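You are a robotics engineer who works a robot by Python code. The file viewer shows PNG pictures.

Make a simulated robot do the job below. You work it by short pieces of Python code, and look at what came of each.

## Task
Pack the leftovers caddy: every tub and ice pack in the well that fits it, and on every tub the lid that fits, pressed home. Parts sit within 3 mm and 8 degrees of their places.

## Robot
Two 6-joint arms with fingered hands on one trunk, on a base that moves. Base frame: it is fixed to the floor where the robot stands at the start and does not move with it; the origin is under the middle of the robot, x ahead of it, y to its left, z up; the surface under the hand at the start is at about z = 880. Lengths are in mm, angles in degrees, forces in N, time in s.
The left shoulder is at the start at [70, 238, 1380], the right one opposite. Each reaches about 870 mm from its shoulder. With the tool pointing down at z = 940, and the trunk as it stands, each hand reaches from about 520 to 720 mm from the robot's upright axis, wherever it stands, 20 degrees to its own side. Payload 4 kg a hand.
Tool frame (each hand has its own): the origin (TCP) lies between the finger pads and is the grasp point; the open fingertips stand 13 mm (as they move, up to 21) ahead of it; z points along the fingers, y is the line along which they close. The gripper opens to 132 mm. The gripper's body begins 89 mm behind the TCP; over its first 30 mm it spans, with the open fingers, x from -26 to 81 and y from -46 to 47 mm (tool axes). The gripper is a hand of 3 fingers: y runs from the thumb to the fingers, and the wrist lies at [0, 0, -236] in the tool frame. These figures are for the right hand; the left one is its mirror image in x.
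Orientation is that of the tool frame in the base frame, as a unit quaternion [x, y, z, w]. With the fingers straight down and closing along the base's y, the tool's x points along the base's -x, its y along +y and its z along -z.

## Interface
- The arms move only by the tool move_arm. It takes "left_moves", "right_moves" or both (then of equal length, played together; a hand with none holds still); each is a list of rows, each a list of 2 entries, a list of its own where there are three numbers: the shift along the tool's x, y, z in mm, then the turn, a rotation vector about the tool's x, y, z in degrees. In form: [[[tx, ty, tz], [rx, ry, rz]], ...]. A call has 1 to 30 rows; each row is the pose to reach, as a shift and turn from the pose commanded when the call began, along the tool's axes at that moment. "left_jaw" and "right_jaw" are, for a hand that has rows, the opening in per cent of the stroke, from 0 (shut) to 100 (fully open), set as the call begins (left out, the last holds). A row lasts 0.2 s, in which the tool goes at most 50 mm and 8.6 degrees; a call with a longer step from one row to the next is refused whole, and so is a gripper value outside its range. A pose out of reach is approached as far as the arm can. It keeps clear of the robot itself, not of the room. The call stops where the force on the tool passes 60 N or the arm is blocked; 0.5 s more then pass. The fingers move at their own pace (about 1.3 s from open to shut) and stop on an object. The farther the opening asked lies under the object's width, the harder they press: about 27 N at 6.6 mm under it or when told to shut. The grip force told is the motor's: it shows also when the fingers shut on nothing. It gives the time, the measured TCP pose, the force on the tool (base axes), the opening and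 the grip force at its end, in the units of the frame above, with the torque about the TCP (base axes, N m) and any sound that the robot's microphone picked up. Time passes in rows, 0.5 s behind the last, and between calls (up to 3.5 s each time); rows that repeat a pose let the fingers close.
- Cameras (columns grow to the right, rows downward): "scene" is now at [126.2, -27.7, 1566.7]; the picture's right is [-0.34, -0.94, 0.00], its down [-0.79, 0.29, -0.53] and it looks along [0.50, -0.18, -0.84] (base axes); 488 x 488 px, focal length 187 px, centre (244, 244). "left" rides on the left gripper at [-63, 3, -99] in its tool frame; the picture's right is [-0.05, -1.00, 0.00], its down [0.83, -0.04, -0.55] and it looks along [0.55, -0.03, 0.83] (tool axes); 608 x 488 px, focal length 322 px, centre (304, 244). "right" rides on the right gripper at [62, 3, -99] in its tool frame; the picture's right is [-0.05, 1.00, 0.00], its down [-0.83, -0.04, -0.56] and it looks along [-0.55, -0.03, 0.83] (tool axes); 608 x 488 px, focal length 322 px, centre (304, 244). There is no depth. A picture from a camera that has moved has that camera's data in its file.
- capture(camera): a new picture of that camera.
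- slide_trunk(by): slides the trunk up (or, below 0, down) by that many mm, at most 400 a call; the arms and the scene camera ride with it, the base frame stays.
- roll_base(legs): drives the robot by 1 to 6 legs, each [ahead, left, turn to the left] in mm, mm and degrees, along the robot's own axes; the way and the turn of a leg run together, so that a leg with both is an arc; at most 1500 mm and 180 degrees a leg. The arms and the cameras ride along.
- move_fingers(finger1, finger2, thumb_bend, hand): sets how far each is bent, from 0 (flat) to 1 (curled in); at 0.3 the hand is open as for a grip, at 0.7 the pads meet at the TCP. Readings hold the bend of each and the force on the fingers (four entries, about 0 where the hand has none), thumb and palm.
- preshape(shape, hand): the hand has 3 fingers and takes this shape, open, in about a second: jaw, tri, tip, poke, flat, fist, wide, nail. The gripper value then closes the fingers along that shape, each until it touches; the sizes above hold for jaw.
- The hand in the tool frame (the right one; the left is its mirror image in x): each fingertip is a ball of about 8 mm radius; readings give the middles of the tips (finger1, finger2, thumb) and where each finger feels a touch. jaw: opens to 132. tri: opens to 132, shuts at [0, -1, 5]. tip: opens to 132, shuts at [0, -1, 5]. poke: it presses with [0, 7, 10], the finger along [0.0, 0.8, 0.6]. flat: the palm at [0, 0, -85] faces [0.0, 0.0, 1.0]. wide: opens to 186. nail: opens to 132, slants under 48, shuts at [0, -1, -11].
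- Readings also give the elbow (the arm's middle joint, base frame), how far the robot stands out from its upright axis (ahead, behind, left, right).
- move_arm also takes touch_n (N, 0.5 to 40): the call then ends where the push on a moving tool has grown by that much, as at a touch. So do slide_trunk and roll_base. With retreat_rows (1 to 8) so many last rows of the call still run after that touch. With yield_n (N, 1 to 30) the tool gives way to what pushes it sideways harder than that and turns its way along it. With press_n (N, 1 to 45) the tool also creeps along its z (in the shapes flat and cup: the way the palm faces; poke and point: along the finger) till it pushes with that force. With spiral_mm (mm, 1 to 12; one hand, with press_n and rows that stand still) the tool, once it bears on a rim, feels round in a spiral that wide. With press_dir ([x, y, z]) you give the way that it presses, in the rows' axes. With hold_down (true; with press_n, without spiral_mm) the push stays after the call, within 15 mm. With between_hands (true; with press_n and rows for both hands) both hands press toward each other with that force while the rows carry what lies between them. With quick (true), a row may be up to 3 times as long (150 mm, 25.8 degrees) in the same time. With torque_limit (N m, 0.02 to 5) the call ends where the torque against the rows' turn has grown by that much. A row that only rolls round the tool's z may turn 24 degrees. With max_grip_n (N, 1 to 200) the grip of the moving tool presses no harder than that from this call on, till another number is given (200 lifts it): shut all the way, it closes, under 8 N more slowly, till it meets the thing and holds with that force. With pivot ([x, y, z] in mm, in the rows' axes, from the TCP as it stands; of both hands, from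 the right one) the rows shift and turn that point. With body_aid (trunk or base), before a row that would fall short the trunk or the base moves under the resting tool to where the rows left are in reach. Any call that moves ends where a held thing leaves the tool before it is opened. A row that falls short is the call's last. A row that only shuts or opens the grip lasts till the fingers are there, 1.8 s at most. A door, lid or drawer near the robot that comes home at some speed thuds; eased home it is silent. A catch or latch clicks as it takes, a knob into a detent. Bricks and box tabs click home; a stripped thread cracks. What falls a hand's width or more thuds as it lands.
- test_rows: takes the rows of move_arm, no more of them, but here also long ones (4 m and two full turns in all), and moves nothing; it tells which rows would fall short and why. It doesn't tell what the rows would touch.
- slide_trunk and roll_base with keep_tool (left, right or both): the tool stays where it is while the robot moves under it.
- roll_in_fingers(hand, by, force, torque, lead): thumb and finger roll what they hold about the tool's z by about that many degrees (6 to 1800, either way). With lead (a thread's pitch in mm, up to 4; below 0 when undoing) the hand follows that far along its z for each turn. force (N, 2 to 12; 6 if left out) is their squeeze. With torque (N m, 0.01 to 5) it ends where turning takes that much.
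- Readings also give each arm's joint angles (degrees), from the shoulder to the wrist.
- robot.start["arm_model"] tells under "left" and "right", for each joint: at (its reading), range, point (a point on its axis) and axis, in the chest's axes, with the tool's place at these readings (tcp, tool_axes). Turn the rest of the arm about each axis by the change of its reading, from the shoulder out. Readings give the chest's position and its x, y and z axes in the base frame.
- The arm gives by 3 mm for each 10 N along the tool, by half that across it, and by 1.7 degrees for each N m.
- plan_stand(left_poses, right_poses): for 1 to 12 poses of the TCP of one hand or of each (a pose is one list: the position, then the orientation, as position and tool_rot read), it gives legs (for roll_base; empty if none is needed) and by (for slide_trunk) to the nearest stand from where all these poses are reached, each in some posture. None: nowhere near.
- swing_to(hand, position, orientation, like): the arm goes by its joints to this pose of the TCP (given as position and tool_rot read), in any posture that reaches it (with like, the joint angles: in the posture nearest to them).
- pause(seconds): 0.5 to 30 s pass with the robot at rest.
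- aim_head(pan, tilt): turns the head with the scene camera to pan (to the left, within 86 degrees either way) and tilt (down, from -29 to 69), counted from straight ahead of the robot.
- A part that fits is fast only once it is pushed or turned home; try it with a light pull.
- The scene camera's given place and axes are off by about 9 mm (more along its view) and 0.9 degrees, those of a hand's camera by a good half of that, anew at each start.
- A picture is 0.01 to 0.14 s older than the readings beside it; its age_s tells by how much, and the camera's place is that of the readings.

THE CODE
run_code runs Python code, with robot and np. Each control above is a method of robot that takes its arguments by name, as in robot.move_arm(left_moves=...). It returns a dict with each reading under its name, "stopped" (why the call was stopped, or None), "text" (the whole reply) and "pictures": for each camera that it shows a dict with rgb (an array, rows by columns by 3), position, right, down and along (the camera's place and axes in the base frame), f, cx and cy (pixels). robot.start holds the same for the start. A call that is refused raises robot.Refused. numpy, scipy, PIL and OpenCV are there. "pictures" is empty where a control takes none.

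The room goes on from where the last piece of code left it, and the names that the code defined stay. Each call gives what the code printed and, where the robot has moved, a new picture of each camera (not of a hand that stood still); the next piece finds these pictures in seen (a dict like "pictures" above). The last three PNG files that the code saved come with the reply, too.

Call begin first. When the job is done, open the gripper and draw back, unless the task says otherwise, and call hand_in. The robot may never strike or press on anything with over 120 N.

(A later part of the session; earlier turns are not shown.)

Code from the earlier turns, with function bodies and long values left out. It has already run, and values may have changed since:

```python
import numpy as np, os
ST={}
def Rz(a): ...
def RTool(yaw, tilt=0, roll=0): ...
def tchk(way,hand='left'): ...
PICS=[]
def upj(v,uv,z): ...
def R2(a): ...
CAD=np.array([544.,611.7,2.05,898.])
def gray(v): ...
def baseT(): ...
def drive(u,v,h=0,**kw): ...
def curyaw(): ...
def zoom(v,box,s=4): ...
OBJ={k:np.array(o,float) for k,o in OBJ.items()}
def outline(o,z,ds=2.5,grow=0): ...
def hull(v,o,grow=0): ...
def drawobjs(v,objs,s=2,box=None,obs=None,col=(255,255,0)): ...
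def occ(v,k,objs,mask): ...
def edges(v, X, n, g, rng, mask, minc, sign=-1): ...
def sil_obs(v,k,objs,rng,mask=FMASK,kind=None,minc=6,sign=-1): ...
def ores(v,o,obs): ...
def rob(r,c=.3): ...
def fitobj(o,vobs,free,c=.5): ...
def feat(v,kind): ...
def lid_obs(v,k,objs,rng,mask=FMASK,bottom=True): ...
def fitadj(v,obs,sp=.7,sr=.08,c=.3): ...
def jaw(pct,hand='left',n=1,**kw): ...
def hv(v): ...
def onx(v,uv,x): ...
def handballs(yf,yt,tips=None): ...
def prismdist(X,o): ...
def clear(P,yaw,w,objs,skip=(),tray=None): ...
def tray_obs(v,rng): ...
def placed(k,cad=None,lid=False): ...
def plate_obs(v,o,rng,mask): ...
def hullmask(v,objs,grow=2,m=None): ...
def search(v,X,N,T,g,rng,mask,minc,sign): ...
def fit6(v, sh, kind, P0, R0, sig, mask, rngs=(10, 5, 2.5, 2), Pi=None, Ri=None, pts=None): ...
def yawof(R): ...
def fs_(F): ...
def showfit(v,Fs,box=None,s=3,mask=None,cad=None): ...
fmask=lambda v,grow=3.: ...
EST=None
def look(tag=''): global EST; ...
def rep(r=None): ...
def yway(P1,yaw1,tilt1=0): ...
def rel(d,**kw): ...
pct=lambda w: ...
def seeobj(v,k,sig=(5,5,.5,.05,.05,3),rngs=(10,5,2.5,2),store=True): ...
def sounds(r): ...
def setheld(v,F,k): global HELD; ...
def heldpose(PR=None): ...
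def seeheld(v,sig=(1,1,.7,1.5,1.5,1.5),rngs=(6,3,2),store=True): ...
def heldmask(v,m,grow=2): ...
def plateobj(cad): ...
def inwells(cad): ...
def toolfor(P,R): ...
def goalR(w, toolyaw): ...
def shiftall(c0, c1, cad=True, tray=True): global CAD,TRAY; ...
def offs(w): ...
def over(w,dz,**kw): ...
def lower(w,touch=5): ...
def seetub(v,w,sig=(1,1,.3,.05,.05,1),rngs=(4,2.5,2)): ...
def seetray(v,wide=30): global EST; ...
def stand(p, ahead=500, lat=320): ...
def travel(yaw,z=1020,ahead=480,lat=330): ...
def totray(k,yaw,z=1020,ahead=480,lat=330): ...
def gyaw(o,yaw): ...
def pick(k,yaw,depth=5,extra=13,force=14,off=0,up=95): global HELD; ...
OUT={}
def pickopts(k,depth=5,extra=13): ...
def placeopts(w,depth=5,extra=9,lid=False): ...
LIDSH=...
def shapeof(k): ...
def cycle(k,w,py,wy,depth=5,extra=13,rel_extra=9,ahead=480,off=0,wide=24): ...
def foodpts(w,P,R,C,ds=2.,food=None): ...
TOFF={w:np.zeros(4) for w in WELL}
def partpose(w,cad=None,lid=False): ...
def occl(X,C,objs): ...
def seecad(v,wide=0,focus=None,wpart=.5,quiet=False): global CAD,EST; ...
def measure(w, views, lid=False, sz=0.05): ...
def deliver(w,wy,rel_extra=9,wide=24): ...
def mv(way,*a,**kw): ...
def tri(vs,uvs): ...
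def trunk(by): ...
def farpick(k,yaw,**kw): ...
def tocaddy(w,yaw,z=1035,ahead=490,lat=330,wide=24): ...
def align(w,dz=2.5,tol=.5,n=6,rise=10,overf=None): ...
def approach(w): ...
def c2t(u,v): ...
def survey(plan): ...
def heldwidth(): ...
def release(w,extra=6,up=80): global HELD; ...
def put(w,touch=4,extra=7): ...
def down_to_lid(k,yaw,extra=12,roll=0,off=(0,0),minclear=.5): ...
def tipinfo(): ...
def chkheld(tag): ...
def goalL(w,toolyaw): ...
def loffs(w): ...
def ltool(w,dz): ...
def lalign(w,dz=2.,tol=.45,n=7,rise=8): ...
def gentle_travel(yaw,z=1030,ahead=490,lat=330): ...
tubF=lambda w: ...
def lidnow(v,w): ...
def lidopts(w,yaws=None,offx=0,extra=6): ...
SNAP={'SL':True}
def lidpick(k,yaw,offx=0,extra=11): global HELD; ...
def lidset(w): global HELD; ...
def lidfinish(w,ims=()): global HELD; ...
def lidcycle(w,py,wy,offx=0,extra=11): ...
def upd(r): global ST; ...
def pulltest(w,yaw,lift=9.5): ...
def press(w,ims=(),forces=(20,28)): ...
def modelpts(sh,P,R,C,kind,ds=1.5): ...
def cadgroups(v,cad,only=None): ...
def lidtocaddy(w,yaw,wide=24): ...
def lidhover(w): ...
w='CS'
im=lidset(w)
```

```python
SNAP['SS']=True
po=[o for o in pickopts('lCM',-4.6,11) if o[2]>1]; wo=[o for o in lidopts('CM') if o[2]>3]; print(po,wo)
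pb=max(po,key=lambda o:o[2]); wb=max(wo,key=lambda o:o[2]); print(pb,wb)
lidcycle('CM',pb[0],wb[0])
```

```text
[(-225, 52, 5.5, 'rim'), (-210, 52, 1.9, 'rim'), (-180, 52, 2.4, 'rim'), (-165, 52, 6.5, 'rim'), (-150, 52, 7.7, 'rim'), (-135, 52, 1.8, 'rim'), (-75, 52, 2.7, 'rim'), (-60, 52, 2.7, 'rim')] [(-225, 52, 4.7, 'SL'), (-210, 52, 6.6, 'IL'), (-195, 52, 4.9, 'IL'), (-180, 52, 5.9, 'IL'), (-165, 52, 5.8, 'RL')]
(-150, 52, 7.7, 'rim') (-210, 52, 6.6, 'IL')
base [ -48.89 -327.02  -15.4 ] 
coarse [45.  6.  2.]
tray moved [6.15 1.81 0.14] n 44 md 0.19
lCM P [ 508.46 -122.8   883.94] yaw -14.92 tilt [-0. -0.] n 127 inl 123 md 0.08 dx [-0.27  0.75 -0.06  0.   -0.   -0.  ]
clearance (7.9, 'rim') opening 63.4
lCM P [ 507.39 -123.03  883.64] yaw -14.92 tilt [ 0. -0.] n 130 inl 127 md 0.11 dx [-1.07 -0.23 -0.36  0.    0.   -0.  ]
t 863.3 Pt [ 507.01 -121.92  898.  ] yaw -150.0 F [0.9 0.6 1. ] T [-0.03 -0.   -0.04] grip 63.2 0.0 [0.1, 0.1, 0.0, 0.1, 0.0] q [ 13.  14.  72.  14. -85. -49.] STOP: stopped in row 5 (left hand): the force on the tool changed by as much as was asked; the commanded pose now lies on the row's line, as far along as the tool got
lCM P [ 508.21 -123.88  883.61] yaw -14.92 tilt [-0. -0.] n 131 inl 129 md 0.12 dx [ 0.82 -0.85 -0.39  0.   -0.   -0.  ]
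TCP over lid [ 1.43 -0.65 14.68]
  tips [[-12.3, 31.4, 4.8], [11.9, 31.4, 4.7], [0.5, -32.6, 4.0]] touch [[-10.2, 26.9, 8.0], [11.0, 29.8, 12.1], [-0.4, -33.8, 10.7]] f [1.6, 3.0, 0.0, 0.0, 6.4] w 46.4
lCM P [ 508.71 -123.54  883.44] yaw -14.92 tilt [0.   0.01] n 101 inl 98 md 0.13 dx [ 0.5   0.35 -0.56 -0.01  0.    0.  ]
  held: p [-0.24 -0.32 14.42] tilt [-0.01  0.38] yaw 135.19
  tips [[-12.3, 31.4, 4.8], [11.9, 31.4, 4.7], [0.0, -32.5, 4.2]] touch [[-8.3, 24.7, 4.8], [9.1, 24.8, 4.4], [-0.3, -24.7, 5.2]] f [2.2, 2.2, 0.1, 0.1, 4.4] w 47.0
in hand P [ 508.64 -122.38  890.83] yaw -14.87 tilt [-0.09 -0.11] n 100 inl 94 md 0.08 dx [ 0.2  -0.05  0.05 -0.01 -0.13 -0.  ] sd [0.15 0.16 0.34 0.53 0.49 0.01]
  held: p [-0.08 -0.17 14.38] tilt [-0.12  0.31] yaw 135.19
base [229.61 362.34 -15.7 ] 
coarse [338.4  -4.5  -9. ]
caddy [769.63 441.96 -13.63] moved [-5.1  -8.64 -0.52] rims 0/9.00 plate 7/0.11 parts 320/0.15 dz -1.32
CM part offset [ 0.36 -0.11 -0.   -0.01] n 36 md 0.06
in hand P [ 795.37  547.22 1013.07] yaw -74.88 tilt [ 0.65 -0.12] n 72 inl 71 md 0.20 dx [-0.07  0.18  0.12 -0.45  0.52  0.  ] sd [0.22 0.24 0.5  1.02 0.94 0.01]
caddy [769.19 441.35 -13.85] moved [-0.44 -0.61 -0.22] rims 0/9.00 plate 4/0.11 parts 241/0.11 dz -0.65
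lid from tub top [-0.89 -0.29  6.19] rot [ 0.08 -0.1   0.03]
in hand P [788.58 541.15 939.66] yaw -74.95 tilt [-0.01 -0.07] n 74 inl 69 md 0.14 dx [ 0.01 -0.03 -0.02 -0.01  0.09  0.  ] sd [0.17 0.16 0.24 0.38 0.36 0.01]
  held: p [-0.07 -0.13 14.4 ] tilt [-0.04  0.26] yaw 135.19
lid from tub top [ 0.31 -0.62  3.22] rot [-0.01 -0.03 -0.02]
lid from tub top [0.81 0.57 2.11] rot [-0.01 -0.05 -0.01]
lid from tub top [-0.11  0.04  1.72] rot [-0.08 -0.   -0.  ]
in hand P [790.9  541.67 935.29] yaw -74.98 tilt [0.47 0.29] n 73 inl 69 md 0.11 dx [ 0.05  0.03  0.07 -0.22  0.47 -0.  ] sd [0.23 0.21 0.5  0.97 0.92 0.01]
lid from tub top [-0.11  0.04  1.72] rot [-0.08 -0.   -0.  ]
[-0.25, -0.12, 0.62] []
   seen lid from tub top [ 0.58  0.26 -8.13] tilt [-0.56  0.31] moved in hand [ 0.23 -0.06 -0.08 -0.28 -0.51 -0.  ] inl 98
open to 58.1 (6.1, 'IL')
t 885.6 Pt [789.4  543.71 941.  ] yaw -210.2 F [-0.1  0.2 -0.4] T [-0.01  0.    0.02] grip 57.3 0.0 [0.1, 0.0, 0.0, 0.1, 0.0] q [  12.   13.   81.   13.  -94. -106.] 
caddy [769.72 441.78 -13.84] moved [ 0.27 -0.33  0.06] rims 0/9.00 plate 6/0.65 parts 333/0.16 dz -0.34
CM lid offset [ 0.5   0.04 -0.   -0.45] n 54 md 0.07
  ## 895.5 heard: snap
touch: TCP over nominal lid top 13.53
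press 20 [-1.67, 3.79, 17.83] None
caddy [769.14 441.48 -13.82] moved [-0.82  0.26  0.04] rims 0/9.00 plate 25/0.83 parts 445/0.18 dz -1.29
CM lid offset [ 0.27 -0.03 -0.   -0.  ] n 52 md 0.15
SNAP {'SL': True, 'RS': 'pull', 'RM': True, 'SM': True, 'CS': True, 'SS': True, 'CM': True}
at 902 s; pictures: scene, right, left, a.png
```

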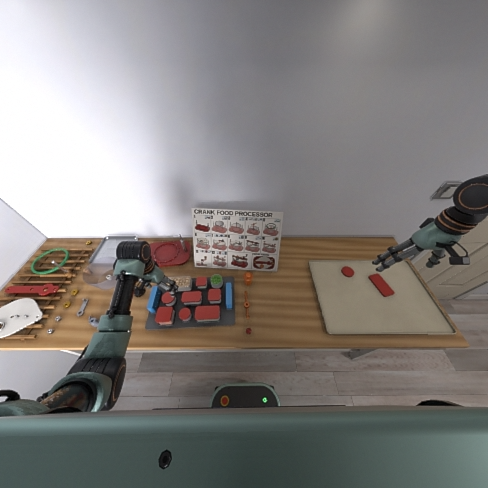

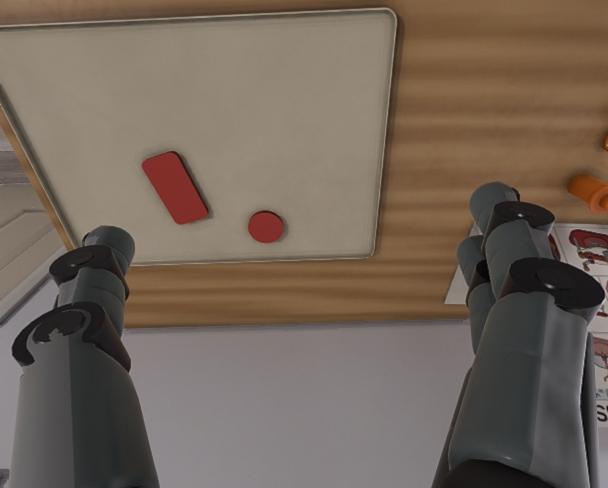

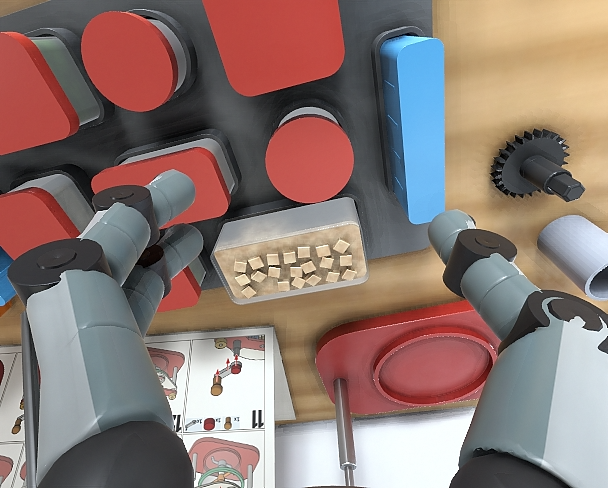

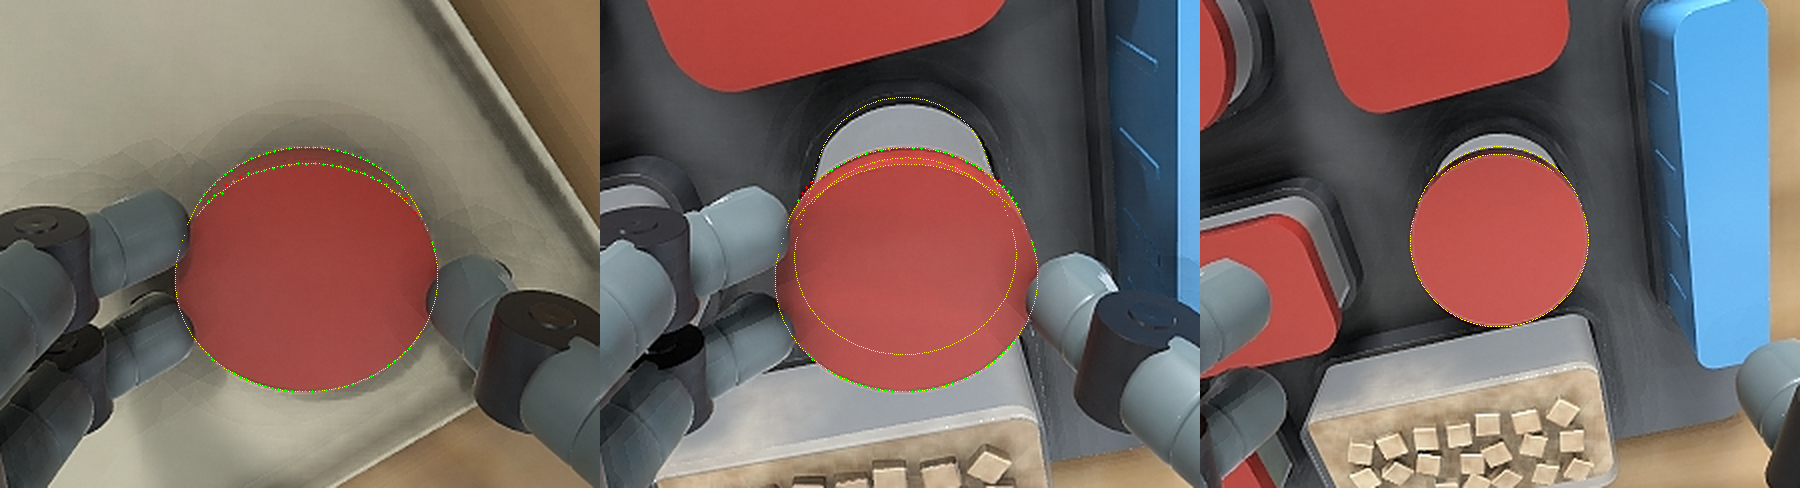

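```python
print(pickopts('lRL',-4.6,11),lidopts('RL'),TOFF['RL'])
lidcycle('RL',-1,-104)
```

```text
[(-182, 59, 82.4, 'lCL'), (-92, 113, 57.4, 'rim'), (-2, 59, 69.1, 'lCL')] [(-284, 59, 0.3, 'CM'), (-194, 113, 5.1, 'SS'), (-104, 59, 9.1, 'CM'), (-14, 113, 7.1, 'SS'), (76, 59, 0.3, 'CM')] [ 0.29 -0.16  0.02 -0.04]
base [  35.9  -632.68  -16.1 ] 
coarse [79.  6. -2.]
tray moved [ 5.26 -1.54 -0.22] n 79 md 0.22
lRL P [ 589.53 -433.66  883.33] yaw 88.09 tilt [-0.01  0.  ] n 218 inl 210 md 0.10 dx [-0.2  -0.54 -0.67 -0.   -0.01 -0.12]
clearance (69.2, 'lCL') opening 69.4
lRL P [ 588.77 -432.86  883.47] yaw 88.15 tilt [-0.02  0.  ] n 214 inl 206 md 0.22 dx [-0.77  0.8  -0.53 -0.   -0.02  0.06]
t 918.1 Pt [ 588.92 -430.66  897.8 ] yaw -2.2 F [ 0.   0.1 -0.4] T [ 0.    0.01 -0.02] grip 69.9 0.0 [0.2, 0.1, 0.0, 0.1, 0.0] q [ 12.  14.  73.  14. -86. 100.] STOP: stopped in row 7 (left hand): the force on the tool changed by as much as was asked; the commanded pose now lies on the row's line, as far along as the tool got
lRL P [ 588.95 -432.88  883.53] yaw 88.07 tilt [-0.02  0.  ] n 212 inl 207 md 0.22 dx [ 0.18 -0.02 -0.47 -0.   -0.02 -0.08]
TCP over lid [ 0.65  1.24 14.25]
  tips [[-11.5, 36.2, 5.6], [12.1, 36.0, 5.2], [0.1, -36.9, 4.3]] touch [[-12.0, 33.9, 10.5], [11.6, 33.2, 10.1], [-0.4, -35.9, 9.5]] f [2.6, 2.9, 0.1, 0.1, 4.5] w 56.3
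lRL P [ 587.89 -432.98  883.19] yaw 88.00 tilt [-0.38  0.05] n 169 inl 162 md 0.20 dx [-1.12 -0.09 -0.81 -0.05 -0.38 -0.07]
  held: p [ 1.21 -1.19 14.1 ] tilt [0.56 0.29] yaw 90.23
  tips [[-11.5, 36.2, 5.6], [12.1, 36.0, 5.2], [0.1, -36.9, 4.3]] touch [[-12.4, 30.0, 4.8], [10.2, 29.5, 4.9], [0.0, -29.6, 4.0]] f [1.9, 1.9, 0.0, 0.1, 3.7] w 55.7
in hand P [ 586.89 -432.85  890.89] yaw 88.09 tilt [-0.39  0.46] n 167 inl 161 md 0.19 dx [-0.05  0.19 -0.   -0.37 -0.19  0.02] sd [0.09 0.1  0.19 0.45 0.22 0.12]
  held: p [ 1.24 -1.06 14.1 ] tilt [0.77 0.65] yaw 90.25
base [300.65 316.91 -16.7 ] 
coarse [228.3   1.5  -3. ]
caddy [778.74 435.5  -14.66] moved [ 0.97 -3.73 -0.61] rims 0/9.00 plate 17/0.46 parts 215/0.16 dz -0.02
RL part offset [ 0.25 -0.17 -0.1  -0.04] n 27 md 0.18
in hand P [ 865.86  495.41 1013.61] yaw -14.17 tilt [ 0.69 -0.01] n 157 inl 152 md 0.09 dx [-0.17 -0.81  0.17  0.47 -0.   -0.08] sd [0.11 0.09 0.2  0.28 0.52 0.11]
caddy [778.58 435.77 -15.01] moved [-0.16  0.27 -0.35] rims 0/9.00 plate 9/0.09 parts 138/0.13 dz 0.65
lid from tub top [-0.52 -2.04  7.75] rot [0.12 0.1  0.2 ]
in hand P [861.31 485.22 945.44] yaw -14.86 tilt [ 0.03 -0.64] n 175 inl 175 md 0.10 dx [-0.3  -1.02  0.23  0.52 -0.07 -0.02] sd [0.08 0.08 0.15 0.21 0.32 0.11]
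  held: p [ 0.26 -1.09 13.85] tilt [0.25 0.72] yaw 90.23
lid from tub top [-0.07 -0.64  2.78] rot [ 0.03 -0.31  0.17]
lid from tub top [ 0.17 -0.44  1.49] rot [ 0.02 -0.34  0.1 ]
lid from tub top [0.52 0.23 1.57] rot [0.28 0.25 0.16]
lid from tub top [-0.2  -0.05  2.04] rot [-0.18  0.32 -0.39]
in hand P [861.71 487.87 939.54] yaw -15.33 tilt [0.58 0.21] n 175 inl 171 md 0.12 dx [ 0.1   0.15  0.05 -0.03  0.26  0.01] sd [0.1  0.11 0.18 0.27 0.52 0.11]
lid from tub top [-0.2  -0.05  2.04] rot [-0.18  0.32 -0.39]
[-0.11, 0.19, 1.22] []
   seen lid from tub top [ 0.3   0.48 -6.22] tilt [0.34 0.01] moved in hand [ 0.17  0.04  0.82  0.19  0.04 -0.08] inl 164
open to 67.1 (9.1, 'CM')
t 944.1 Pt [861.28 489.44 943.9 ] yaw -105.4 F [ 0.  -0.1  0.5] T [ 0.01  0.02 -0.02] grip 66.4 0.0 [0.0, 0.0, 0.1, 0.1, 0.1] q [ 13.  13.  81.  12. -94.  -1.] 
caddy [778.88 435.81 -14.82] moved [-0.01 -0.51  0.19] rims 0/9.00 plate 62/0.12 parts 281/0.25 dz -0.35
RL lid offset [ 0.3   0.12 -0.6   0.58] n 112 md 0.07
  ## 951.9 heard: snap
touch: TCP over nominal lid top 14.18
press 20 [-1.35, 1.36, 17.87] None
caddy [780.36 436.36 -14.65] moved [2.84 0.27 0.29] rims 0/9.00 plate 67/0.17 parts 365/0.23 dz -0.17
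RL lid offset [ 0.34  0.23 -0.24  0.01] n 112 md 0.07
SNAP {'SL': True, 'RS': 'pull', 'RM': True, 'SM': True, 'CS': True, 'SS': True, 'CM': True, 'RL': True}
at 957 s; pictures: scene, right, left, a.png
```

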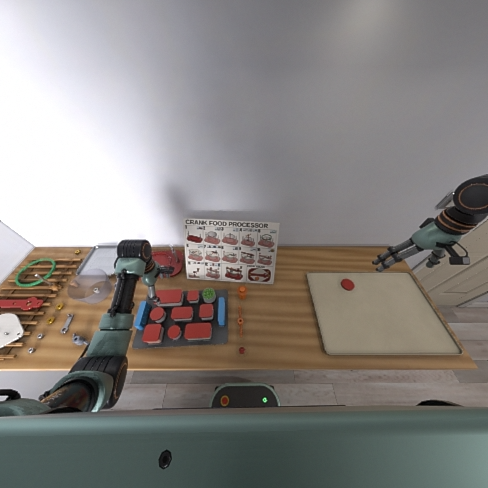

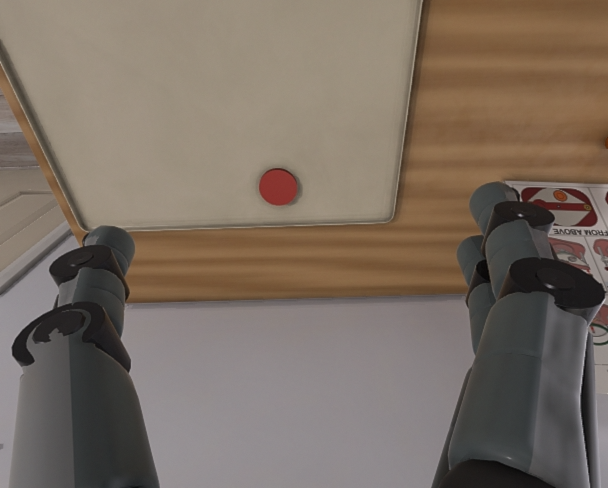

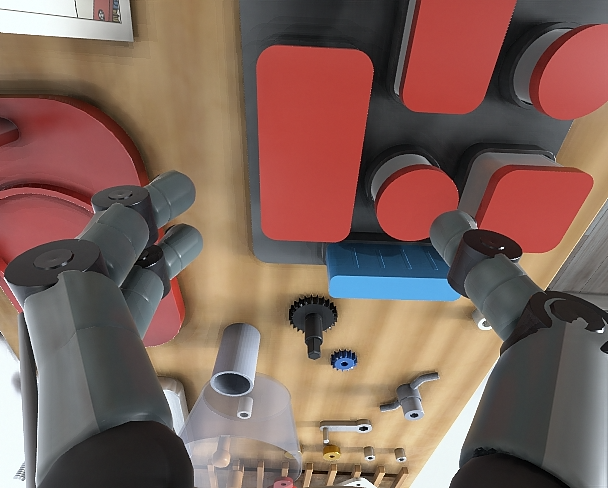

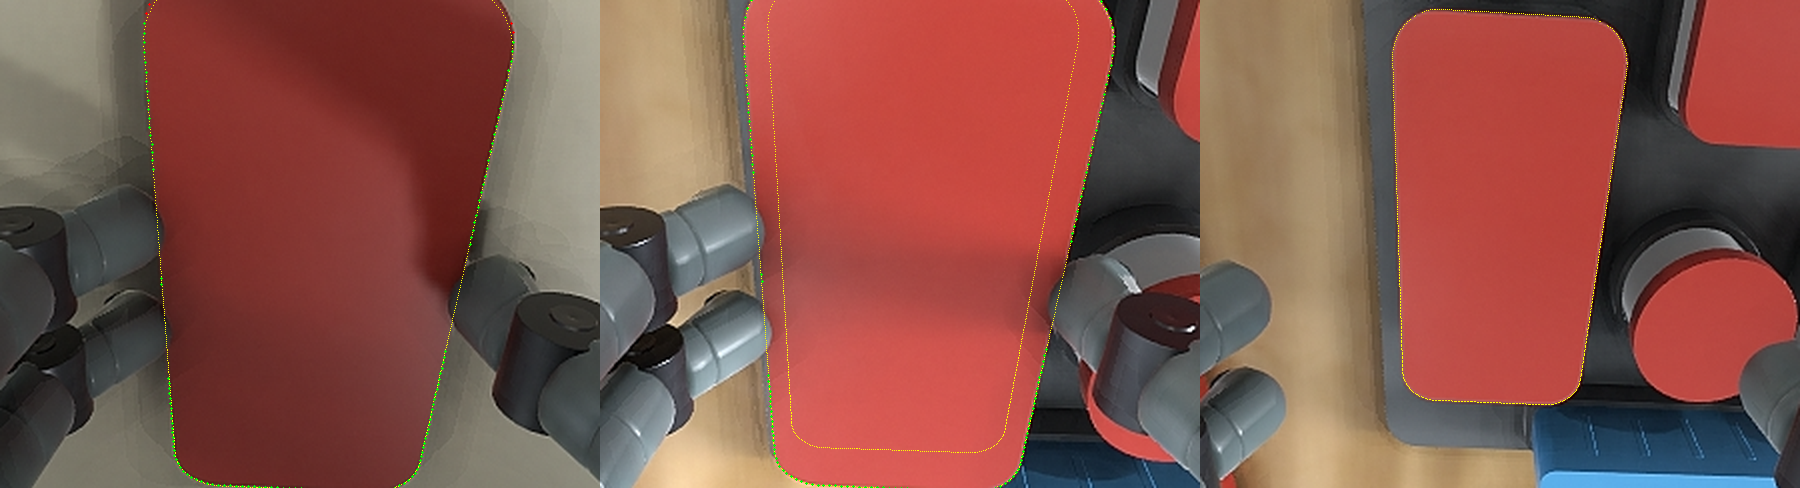

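```python
wo=[o for o in lidopts('CL') if o[2]>3]; print(wo)
wb=max([o for o in wo if -100<o[0]<0] or wo,key=lambda o:o[2]); print(wb)
lidcycle('CL',-20,wb[0])
```

```text
[(-225, 59, 3.7, 'IR'), (-165, 59, 4.9, 'SS'), (-150, 59, 12.6, 'SM'), (-135, 59, 4.8, 'SM'), (-75, 59, 6.1, 'SM'), (-60, 59, 4.6, 'SS')]
(-75, 59, 6.1, 'SM')
base [  83.06 -457.88  -17.3 ] 
coarse [27.  8. -6.]
tray moved [ 8.89 -5.69 -0.  ] n 26 md 0.07
tray moved [-2.04  1.08 -0.  ] n 47 md 0.40
lCL P [ 700.23 -335.18  883.87] yaw -16.28 tilt [ 0. -0.] n 136 inl 130 md 0.09 dx [ 2.52  0.28 -0.13  0.    0.   -0.  ]
clearance (38.0, 'rim') opening 69.8
lCL P [ 699.59 -334.27  884.34] yaw -16.28 tilt [ 0. -0.] n 147 inl 141 md 0.09 dx [-0.64  0.91  0.34  0.    0.   -0.  ]
t 971.4 Pt [ 697.64 -334.51  898.1 ] yaw -19.9 F [-0.2 -0.3  0.5] T [-0.02  0.01  0.  ] grip 70.1 0.0 [0.0, 0.0, 0.1, 0.0, 0.1] q [ 26.   7.  65.   6. -90.  84.] STOP: stopped in row 5 (left hand): the force on the tool changed by as much as was asked; the commanded pose now lies on the row's line, as far along as the tool got
lCL P [ 699.38 -336.52  884.04] yaw -16.28 tilt [ 0. -0.] n 148 inl 145 md 0.09 dx [-0.21 -2.25  0.04  0.    0.    0.  ]
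TCP over lid [ 0.74  0.66 14.26]
  tips [[-12.5, 37.3, 5.3], [12.6, 38.0, 4.9], [-0.2, -34.5, 3.6]] touch [[-9.9, 34.9, 12.6], [12.2, 34.2, 10.5], [-0.2, -26.5, 7.6]] f [4.1, 3.4, 0.0, 0.0, 2.9] w 54.1
lCL P [ 699.35 -332.39  883.97] yaw -16.28 tilt [ 0.04 -0.03] n 116 inl 112 md 0.09 dx [-0.03  4.12 -0.03  0.03  0.04 -0.  ]
  held: p [ 1.33  1.97 14.14] tilt [-0.3   0.33] yaw 3.61
  tips [[-12.0, 35.8, 4.6], [12.1, 37.1, 5.2], [-0.2, -34.5, 3.6]] touch [[-8.4, 30.0, 7.3], [10.4, 31.3, 6.1], [0.1, -26.7, 7.1]] f [1.7, 2.2, 0.0, 0.0, 3.5] w 53.5
in hand P [ 699.19 -332.36  891.26] yaw -16.28 tilt [1.16 0.  ] n 107 inl 99 md 0.16 dx [ 0.11 -0.48  0.27  0.37  0.77 -0.  ] sd [0.15 0.16 0.33 0.53 0.45 0.01]
  held: p [ 1.2   1.57 13.87] tilt [-1.15  0.24] yaw 3.61
  ## 984.5 heard: thud
base [ 161.32 -201.11  -17.  ] stopped in leg 1: the held thing left the tool; the commanded pose is now the measured one
  >> heard: thud
Traceback (most recent call last):
  File "code81", line 4, in <module>
    lidcycle('CL',-20,wb[0])
    ~~~~~~~~^^^^^^^^^^^^^^^^
  File "code69", line 48, in lidcycle
    lidpick('l'+w,py,offx,extra); im0=HELD['im']; lidtocaddy(w,wy); im=lidset(w); lidfinish(w,[im0,im])
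                                                  ~~~~~~~~~~^^^^^^
  File "code77", line 4, in lidtocaddy
    if ST['stopped']: raise RuntimeError('stopped')
                      ^^^^^^^^^^^^^^^^^^^^^^^^^^^^^
RuntimeError: stopped
at 984 s; pictures: scene, right, left, a.png
```

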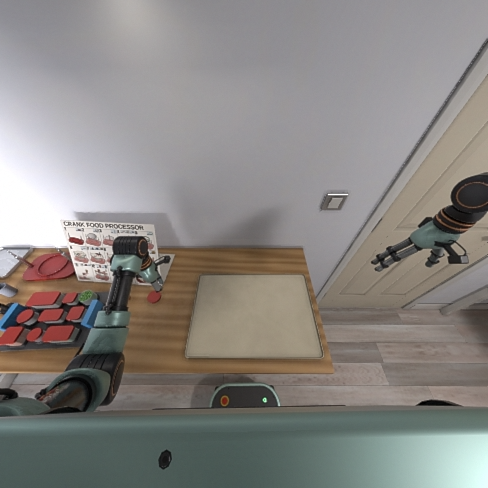

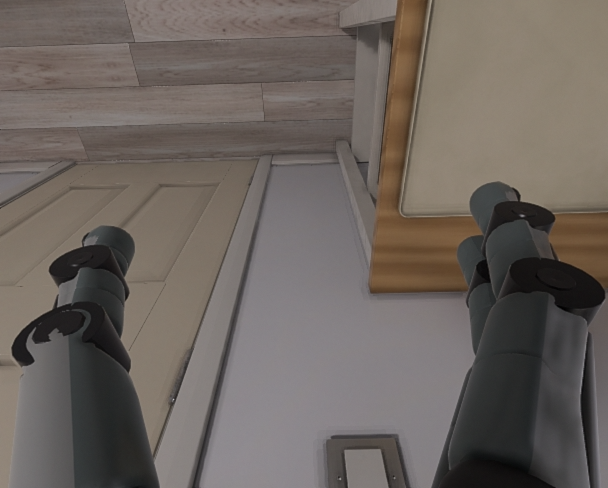

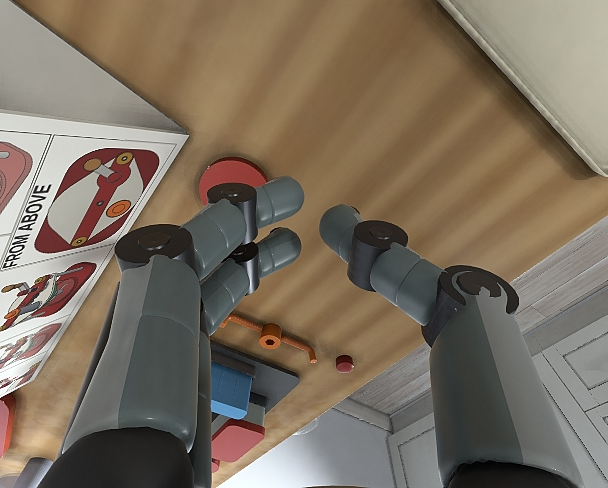

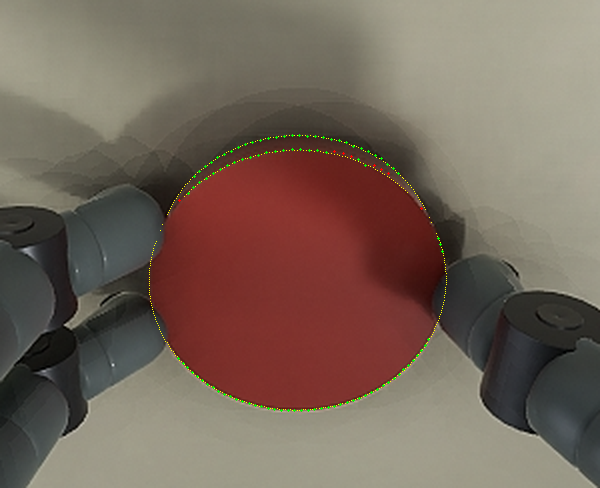

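```python
HELD=None; look(); jaw(80,n=3); v=look()
red=(feat(v,'red')>45)&~fmask(v); red[260:]=0; red[:,:185]=0; red[:140]=0
ys,xs=np.nonzero(red); X=upj(v,np.c_[xs,ys],890.); print(len(xs),X.mean(0),X.min(0),X.max(0))
print('card corner',upj(v,np.array([189,134.]),881.),'base',baseT())
c=(X.min(0)+X.max(0))/2
mv([(np.r_[c[:2]+[-10,0],1010],RTool(baseT()[2]))],hold=2); v=look()
zoom(v,(150,0,470,260),3).save('a.png')
```

```text
30542 [654.05   5.76 890.  ] [460.87 -76.29 890.  ] [811.96 118.94 890.  ]
card corner [815.56   3.92 881.  ] base [ 161.42 -202.27  -17.3 ]
t 988.7 Pt [ 626.14   22.04 1009.1 ] yaw -17.2 F [ 0.5 -0.9  0.4] T [-0.03  0.01 -0.02] grip 102.4 0.0 [0.1, 0.1, 0.0, 0.1, 0.1] q [  -7.   29.  112.   29. -103.  101.]
at 989 s; pictures: scene, right, left, a.png
```

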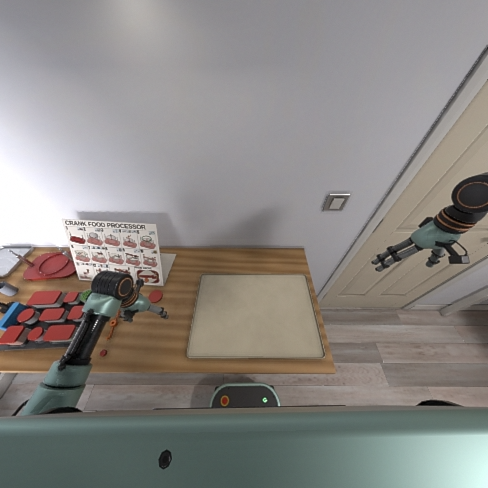

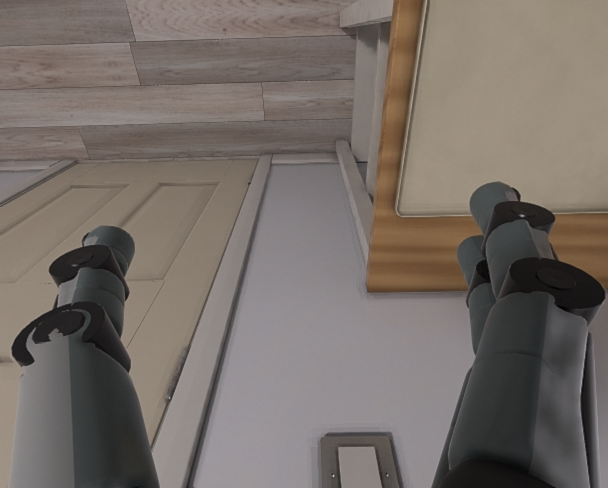

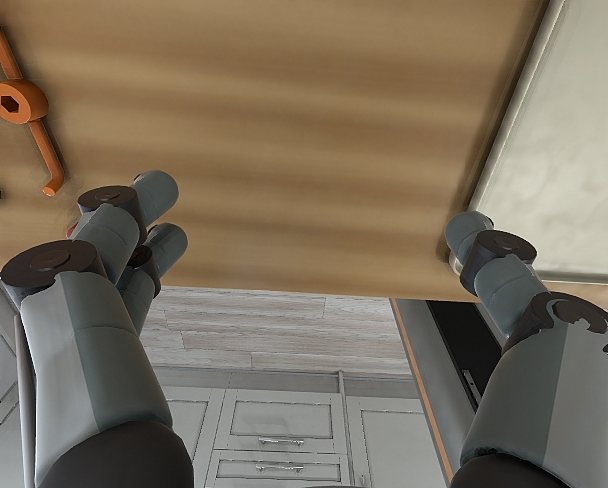

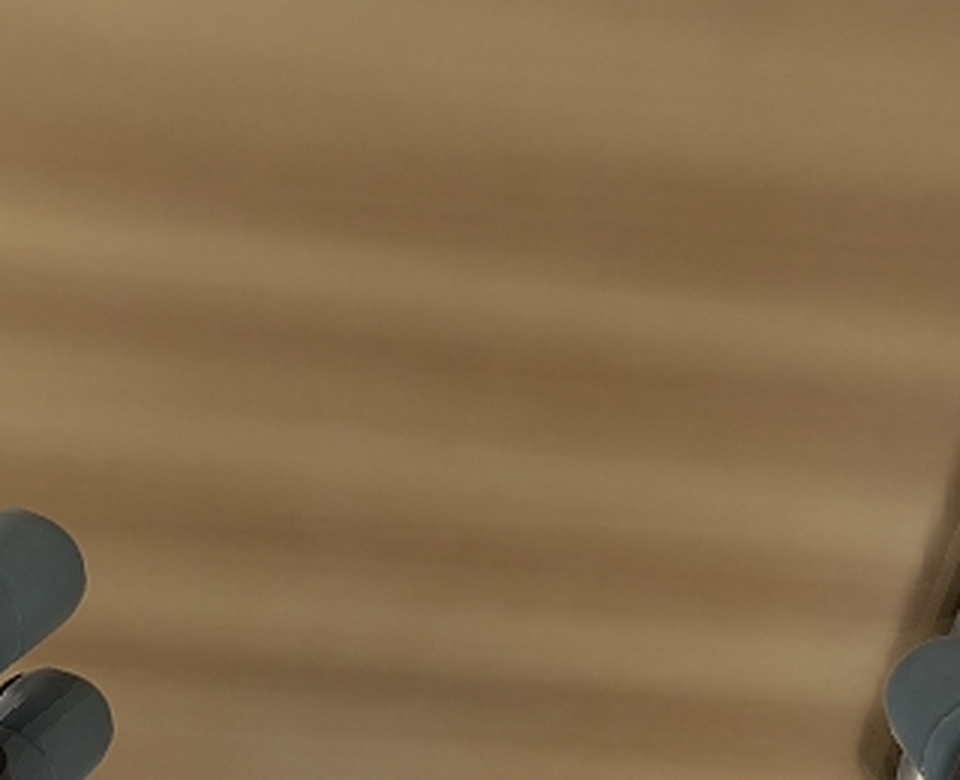

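```python
c=upj(PICS[-2],np.array([233,187.]),890.); print(c)
mv([(np.r_[c[:2],1000],RTool(baseT()[2]))],hold=2); v=look()
OBJ['lCL']=np.array([c[0],c[1],0,59.25,59.25,99,881,890.])
F=fit6(v,LIDSH['CL'],'l',np.r_[c[:2],881.],np.eye(3),[8,8,1.5,.05,.05,.01],fmask(v),(16,8,4,2)); print(fs_(F))
showfit(v,[F],None,4).save('a.png')
```

```text
[773.69  33.07 890.  ]
t 990.6 Pt [773.05  34.37 999.3 ] yaw -17.2 F [-0.3 -0.5 -0.7] T [0.   0.   0.01] grip 102.4 0.1 [0.1, 0.0, 0.0, 0.1, 0.0] q [ 20.  23.  77.  22. -98.  85.] 
P [771.2   34.86 880.07] yaw -0.00 tilt [ 0. -0.] n 139 inl 139 md 0.11 dx [-2.49  1.78 -0.93  0.    0.   -0.  ]
at 991 s; pictures: scene, left, a.png
```

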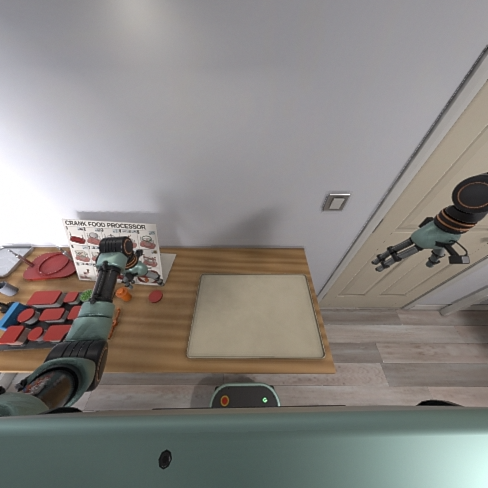

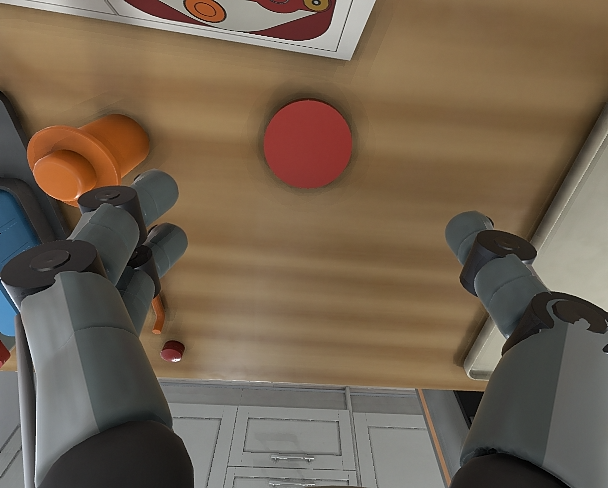

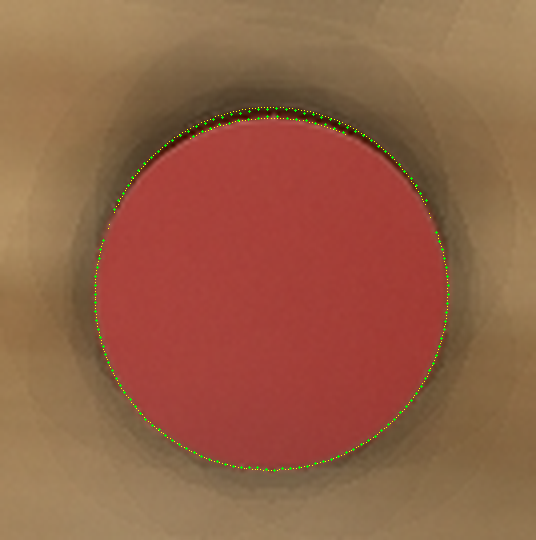

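```python
OBJ['lCL'][:2]=F['P'][:2]; ZB=880.
def seeobj(v,k,sig=(5,5,.7,.05,.05,3),rngs=(10,5,2.5,2),store=True):
    o=OBJ[k]; m=fmask(v); sig=list(sig); sig[5]=.01
    F=fit6(v,shapeof(k),'l',np.r_[o[:2],ZB],Rz(o[2]),sig,m,rngs); F['mask']=m
    if store: o[:2]=F['P'][:2]
    print(k,fs_(F)); return F
travel(-197,1035,490,330); b=baseT(); d=R2(b[2]).T@(OBJ['lCL'][:2]-b[:2]); print(d,R2(b[2]).T@(placed('CL')[:2]-b[:2]))
drive(*(b[:2]+R2(b[2])@[0,d[1]-240]),b[2]); look()
b=baseT(); mv([(np.r_[OBJ['lCL'][:2],1000],RTool(-197))],hold=2,show=False); v=look(); F=seeobj(v,'lCL',sig=(8,8,.7,.05,.05,3),rngs=(16,8,4,2))
print(R2(b[2]).T@(OBJ['lCL'][:2]-b[:2]),R2(b[2]).T@(placed('CL')[:2]-b[:2]))
Pw=placed('CL')[:2]
print(tchk([(np.r_[OBJ['lCL'][:2],892],RTool(-197)),(np.r_[OBJ['lCL'][:2],1000],RTool(-197)),(np.r_[Pw,1000],RTool(-152)),(np.r_[Pw,935],RTool(-152))]))
```

```text
[511.68 407.74] [484.23 696.4 ]
base [213.38 -39.47 -17.2 ] 
lCL P [774.2   35.64 879.91] yaw 0.00 tilt [-0.  0.] n 139 inl 139 md 0.09 dx [ 3.01  0.78 -0.09 -0.   -0.    0.  ]
[513.53 237.59] [483.95 524.66]
(True, array([ 22.19,  32.48,   0.  ,  53.99,  30.19, -81.2 , -63.48]))
at 999 s; pictures: scene, right, left
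```

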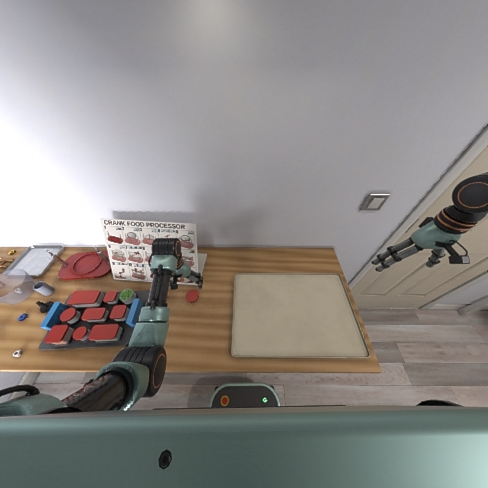

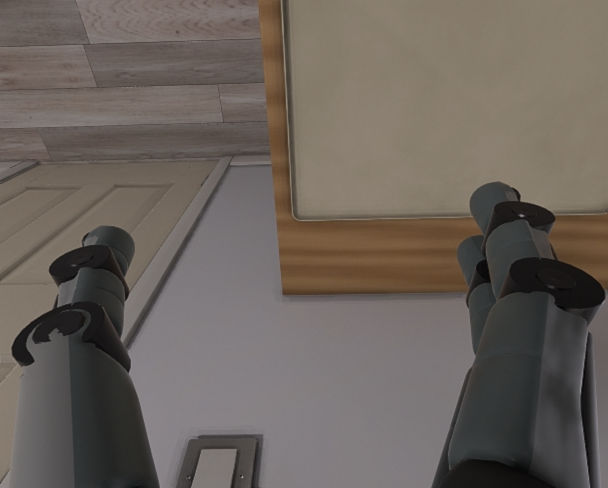

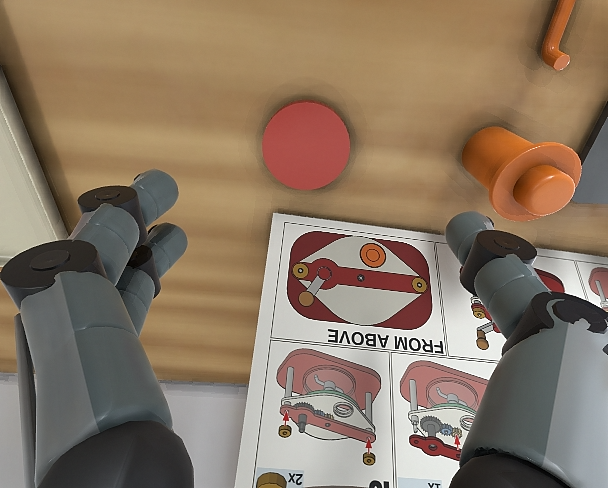

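```python
pb=upj(v,np.array([493,155.]),880.); zs=np.arange(900,1000.); d=[np.linalg.norm(upj(v,np.array([551,187.]),z)[:2]-pb[:2]) for z in zs]; print('pusher',pb,'top z',zs[np.argmin(d)],'dist from lid',np.linalg.norm(pb[:2]-OBJ['lCL'][:2]))
print('card edge',np.linalg.norm(upj(v,np.array([306,216.]),881.)[:2]-OBJ['lCL'][:2]))
k='lCL'; o=OBJ[k]; Rg=RTool(-197); c=lambda z:np.r_[o[:2],z]+Rg@[0,1.,0]
mv([(c(985),Rg)],jaw=pct(70),hold=5,show=False); mv([(c(925),Rg)],step=12,touch_n=3,hold=2,show=False); v=look(); F=seeobj(v,k)
mv([(c(899),Rg)],step=8,hold=1,touch_n=3,show=False); v=look(); F=seeobj(v,k)
mv([(c(EST[0][2]-9),Rg)],step=1.5,touch_n=2.5,show=False); v=look(); F=seeobj(v,k); print('TCP over lid',EST[0]-F['P'])
r=upd(robot.move_arm(left_moves=[[[0,0,0],[0,0,0]]]*5,press_n=7)); tipinfo()
r=jaw(0,n=3,max_grip_n=4.,press_n=7); tipinfo()
v2=look(); F2=seeobj(v2,k,sig=(3,3,.7,.3,.3,3),store=False); setheld(v2,F2,k)
rel([0,0,11],step=2,hold=1,show=False); tipinfo(); v=look(); F=seeheld(v,sig=(1,1,.5,.7,.7,1.5))
for name,d in (('side',Rg@[0,-20,0]),('side2',Rg@[-20,0,0]),('up',np.array([0,0,20.]))):
    P0,R0=EST; mv([(P0+d,R0),(P0,R0)]*3,step=40,show=False); F=chkheld(name)
    if ST['stopped']: break
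tipinfo()
```

```text
pusher [813.55 162.84 880.  ] top z 941.0 dist from lid 133.1452140724905
card edge 56.14619499277755
lCL P [773.92  35.5  879.6 ] yaw 0.00 tilt [-0.  0.] n 146 inl 141 md 0.09 dx [-0.28 -0.14 -0.4  -0.   -0.   -0.  ]
lCL P [772.92  35.27 879.82] yaw 0.00 tilt [-0.  0.] n 149 inl 143 md 0.09 dx [-1.   -0.24 -0.18 -0.   -0.    0.  ]
t 1007.0 Pt [772.56  35.69 893.6 ] yaw -197.0 F [ 0.5 -0.6 -0.5] T [-0.02  0.01  0.02] grip 69.5 0.0 [0.1, 0.0, 0.0, 0.0, 0.1] q [ 18.   0.  67.   0. -85. -90.] STOP: stopped in row 7 (left hand): the force on the tool changed by as much as was asked; the commanded pose now lies on the row's line, as far along as the tool got
lCL P [773.25  34.48 880.17] yaw 0.00 tilt [-0.  0.] n 146 inl 142 md 0.10 dx [ 0.33 -0.78  0.17 -0.   -0.   -0.  ]
TCP over lid [-0.58 -1.34 13.81]
  tips [[-11.9, 42.5, 5.1], [12.4, 43.2, 5.1], [0.3, -43.2, 4.2]] touch [[-12.6, 43.8, 13.6], [9.7, 43.4, 14.5], [-2.0, -48.9, 13.0]] f [3.0, 1.5, 0.0, 0.0, 1.8] w 69.4
  tips [[-11.7, 35.1, 4.6], [12.1, 34.3, 4.0], [0.6, -37.0, 4.3]] touch [[-12.9, 33.7, 12.4], [8.9, 32.0, 10.8], [-1.7, -37.7, 10.9]] f [1.6, 2.3, 0.1, 0.0, 4.3] w 55.3
lCL P [772.83  33.98 880.32] yaw -0.00 tilt [-0.02 -0.  ] n 116 inl 111 md 0.10 dx [-0.43 -0.51  0.32  0.   -0.02 -0.  ]
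  held: p [-1.41 -0.91 13.7 ] tilt [0.28 0.07] yaw -163.04
  tips [[-11.7, 35.1, 4.6], [12.1, 34.3, 4.0], [-0.2, -36.2, 4.6]] touch [[-8.9, 28.4, 6.0], [9.8, 28.0, 4.4], [0.4, -29.2, 3.7]] f [1.6, 1.8, 0.0, 0.0, 3.5] w 53.8
in hand P [771.85  34.7  888.23] yaw -0.03 tilt [-0.29 -0.15] n 94 inl 87 md 0.18 dx [-0.41  0.05  0.2   0.24 -0.27  0.  ] sd [0.16 0.17 0.33 0.57 0.54 0.01]
  held: p [-1.78 -0.89 13.5 ] tilt [0.09 0.38] yaw -163.05
side  in hand P [771.99  34.67 888.29] yaw -0.03 tilt [-0.48 -0.56] n 93 inl 88 md 0.11 dx [-0.07 -0.05  0.04  0.41 -0.17  0.  ] sd [0.17 0.2  0.44 0.82 0.8  0.01]
side2  in hand P [771.78  36.35 888.1 ] yaw 0.04 tilt [-0.26 -0.62] n 91 inl 90 md 0.14 dx [-0.04 -0.07  0.06  0.42 -0.05  0.  ] sd [0.17 0.2  0.44 0.82 0.8  0.01]
up  in hand P [771.95  35.12 887.4 ] yaw -0.04 tilt [-0.28 -0.52] n 92 inl 88 md 0.11 dx [-0.   -0.06  0.04  0.36 -0.06  0.  ] sd [0.17 0.2  0.45 0.82 0.82 0.01]
  tips [[-11.7, 35.1, 4.6], [12.1, 34.3, 4.0], [-0.2, -36.2, 4.6]] touch [[-8.8, 29.4, 6.6], [10.2, 28.1, 4.4], [0.1, -29.3, 3.6]] f [1.6, 2.0, 0.0, 0.1, 3.5] w 53.8
at 1017 s; pictures: scene, left
```

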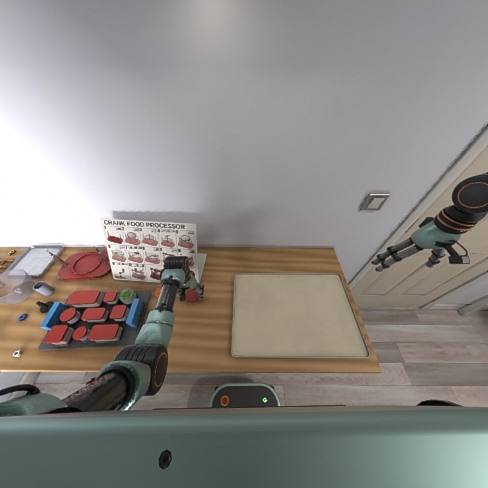

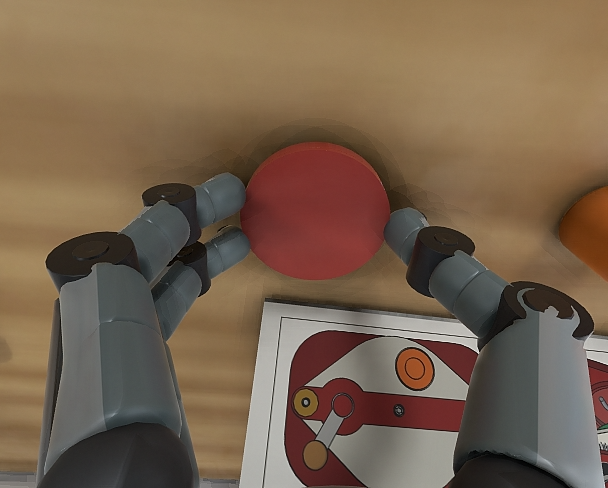

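```python
import inspect
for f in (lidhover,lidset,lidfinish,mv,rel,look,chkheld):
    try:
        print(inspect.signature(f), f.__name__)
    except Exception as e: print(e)
v=look()
print(EST[0], HELD if 'HELD' in globals() else None)
print(placed('CL'), CAD)
```

```text
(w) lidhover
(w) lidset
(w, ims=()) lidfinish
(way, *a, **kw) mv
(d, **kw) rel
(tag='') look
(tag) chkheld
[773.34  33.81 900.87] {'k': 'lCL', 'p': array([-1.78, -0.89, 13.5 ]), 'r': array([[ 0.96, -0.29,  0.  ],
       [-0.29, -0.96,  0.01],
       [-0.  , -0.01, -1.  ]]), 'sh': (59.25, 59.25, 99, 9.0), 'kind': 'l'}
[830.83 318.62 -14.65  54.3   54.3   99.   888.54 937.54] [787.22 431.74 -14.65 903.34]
at 1017 s; pictures: none, as the robot has not moved
```

```python
if 'lCL' in OBJ: OUT['lCL']=OBJ.pop('lCL')
r=rel([0,0,1010-EST[0][2]],step=10,show=True)
v=look(); print(EST[0])
```

```text
t 1019.1 Pt [ 773.53   36.46 1011.5 ] yaw -197.0 F [ 0.5 -0.3  0.7] T [-0.   -0.02 -0.01] grip 53.8 4.3 [1.6, 2.0, 0.0, 0.0, 3.4] q [  18.    0.   88.    0. -106.  -90.] 
[ 774.31   32.96 1010.74]
at 1019 s; pictures: scene, left
```

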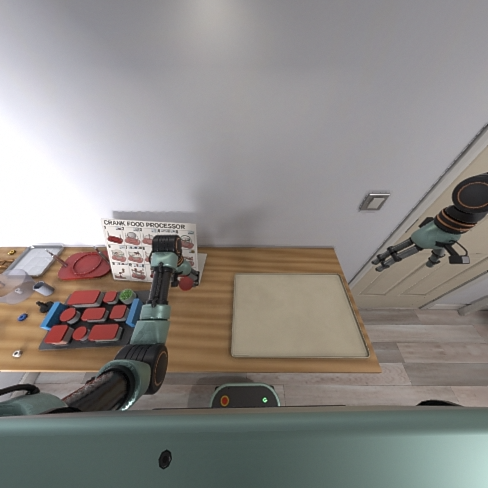

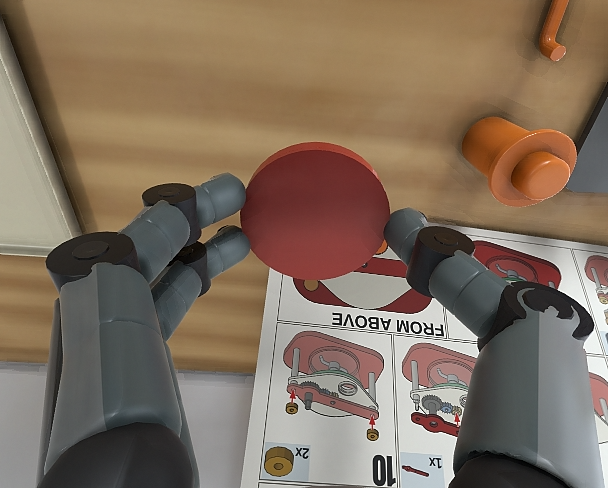

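```python
r=mv(yway(np.r_[790,220,1020],-170),step=12,astep=4,hold=2)
v=look(); print(EST[0])
```

```text
t 1023.3 Pt [ 786.93  223.35 1020.1 ] yaw -169.9 F [0.8 0.  0. ] T [-0.02 -0.01  0.  ] grip 53.8 4.5 [1.6, 2.0, 0.1, 0.0, 3.4] q [  12.   31.   89.   31. -102.  -63.] 
[ 788.5   221.07 1019.63]
at 1023 s; pictures: scene, left
```

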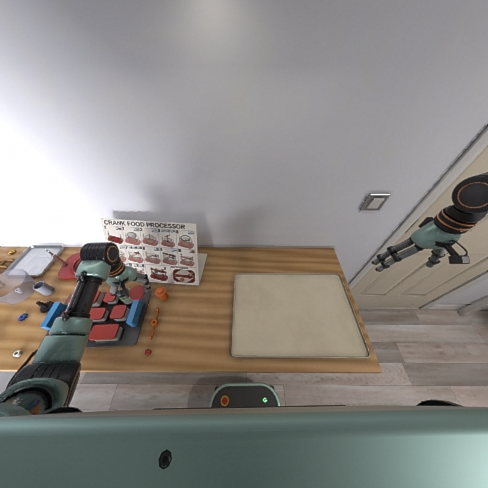

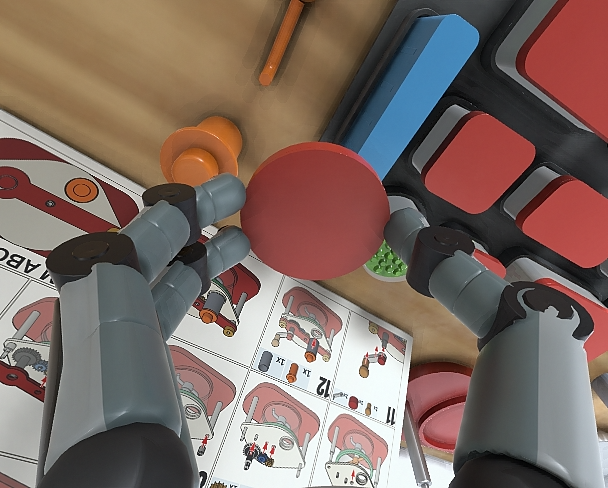

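```python
r=mv(yway(np.r_[placed('CL')[:2],1010],-150),step=12,astep=4,hold=2)
v=look(); c0=CAD.copy(); out=seecad(v,24); print(c0,CAD,v.get('good'))
```

```text
t 1025.6 Pt [ 830.59  320.94 1009.6 ] yaw -149.7 F [-0.4 -0.1  0.3] T [ 0.    0.   -0.01] grip 53.8 3.5 [1.7, 2.0, 0.0, 0.0, 3.5] q [ 18.  39.  71.  37. -92. -55.] 
coarse [266.8  10.5 -16.5]
caddy [798.28 414.58 -15.62] moved [ 11.06 -17.16  -0.97] rims 0/9.00 plate 31/0.54 parts 286/0.23 dz -1.14
[787.22 431.74 -14.65 903.34] [798.28 414.58 -15.62 903.34] 297
at 1026 s; pictures: scene, left
```

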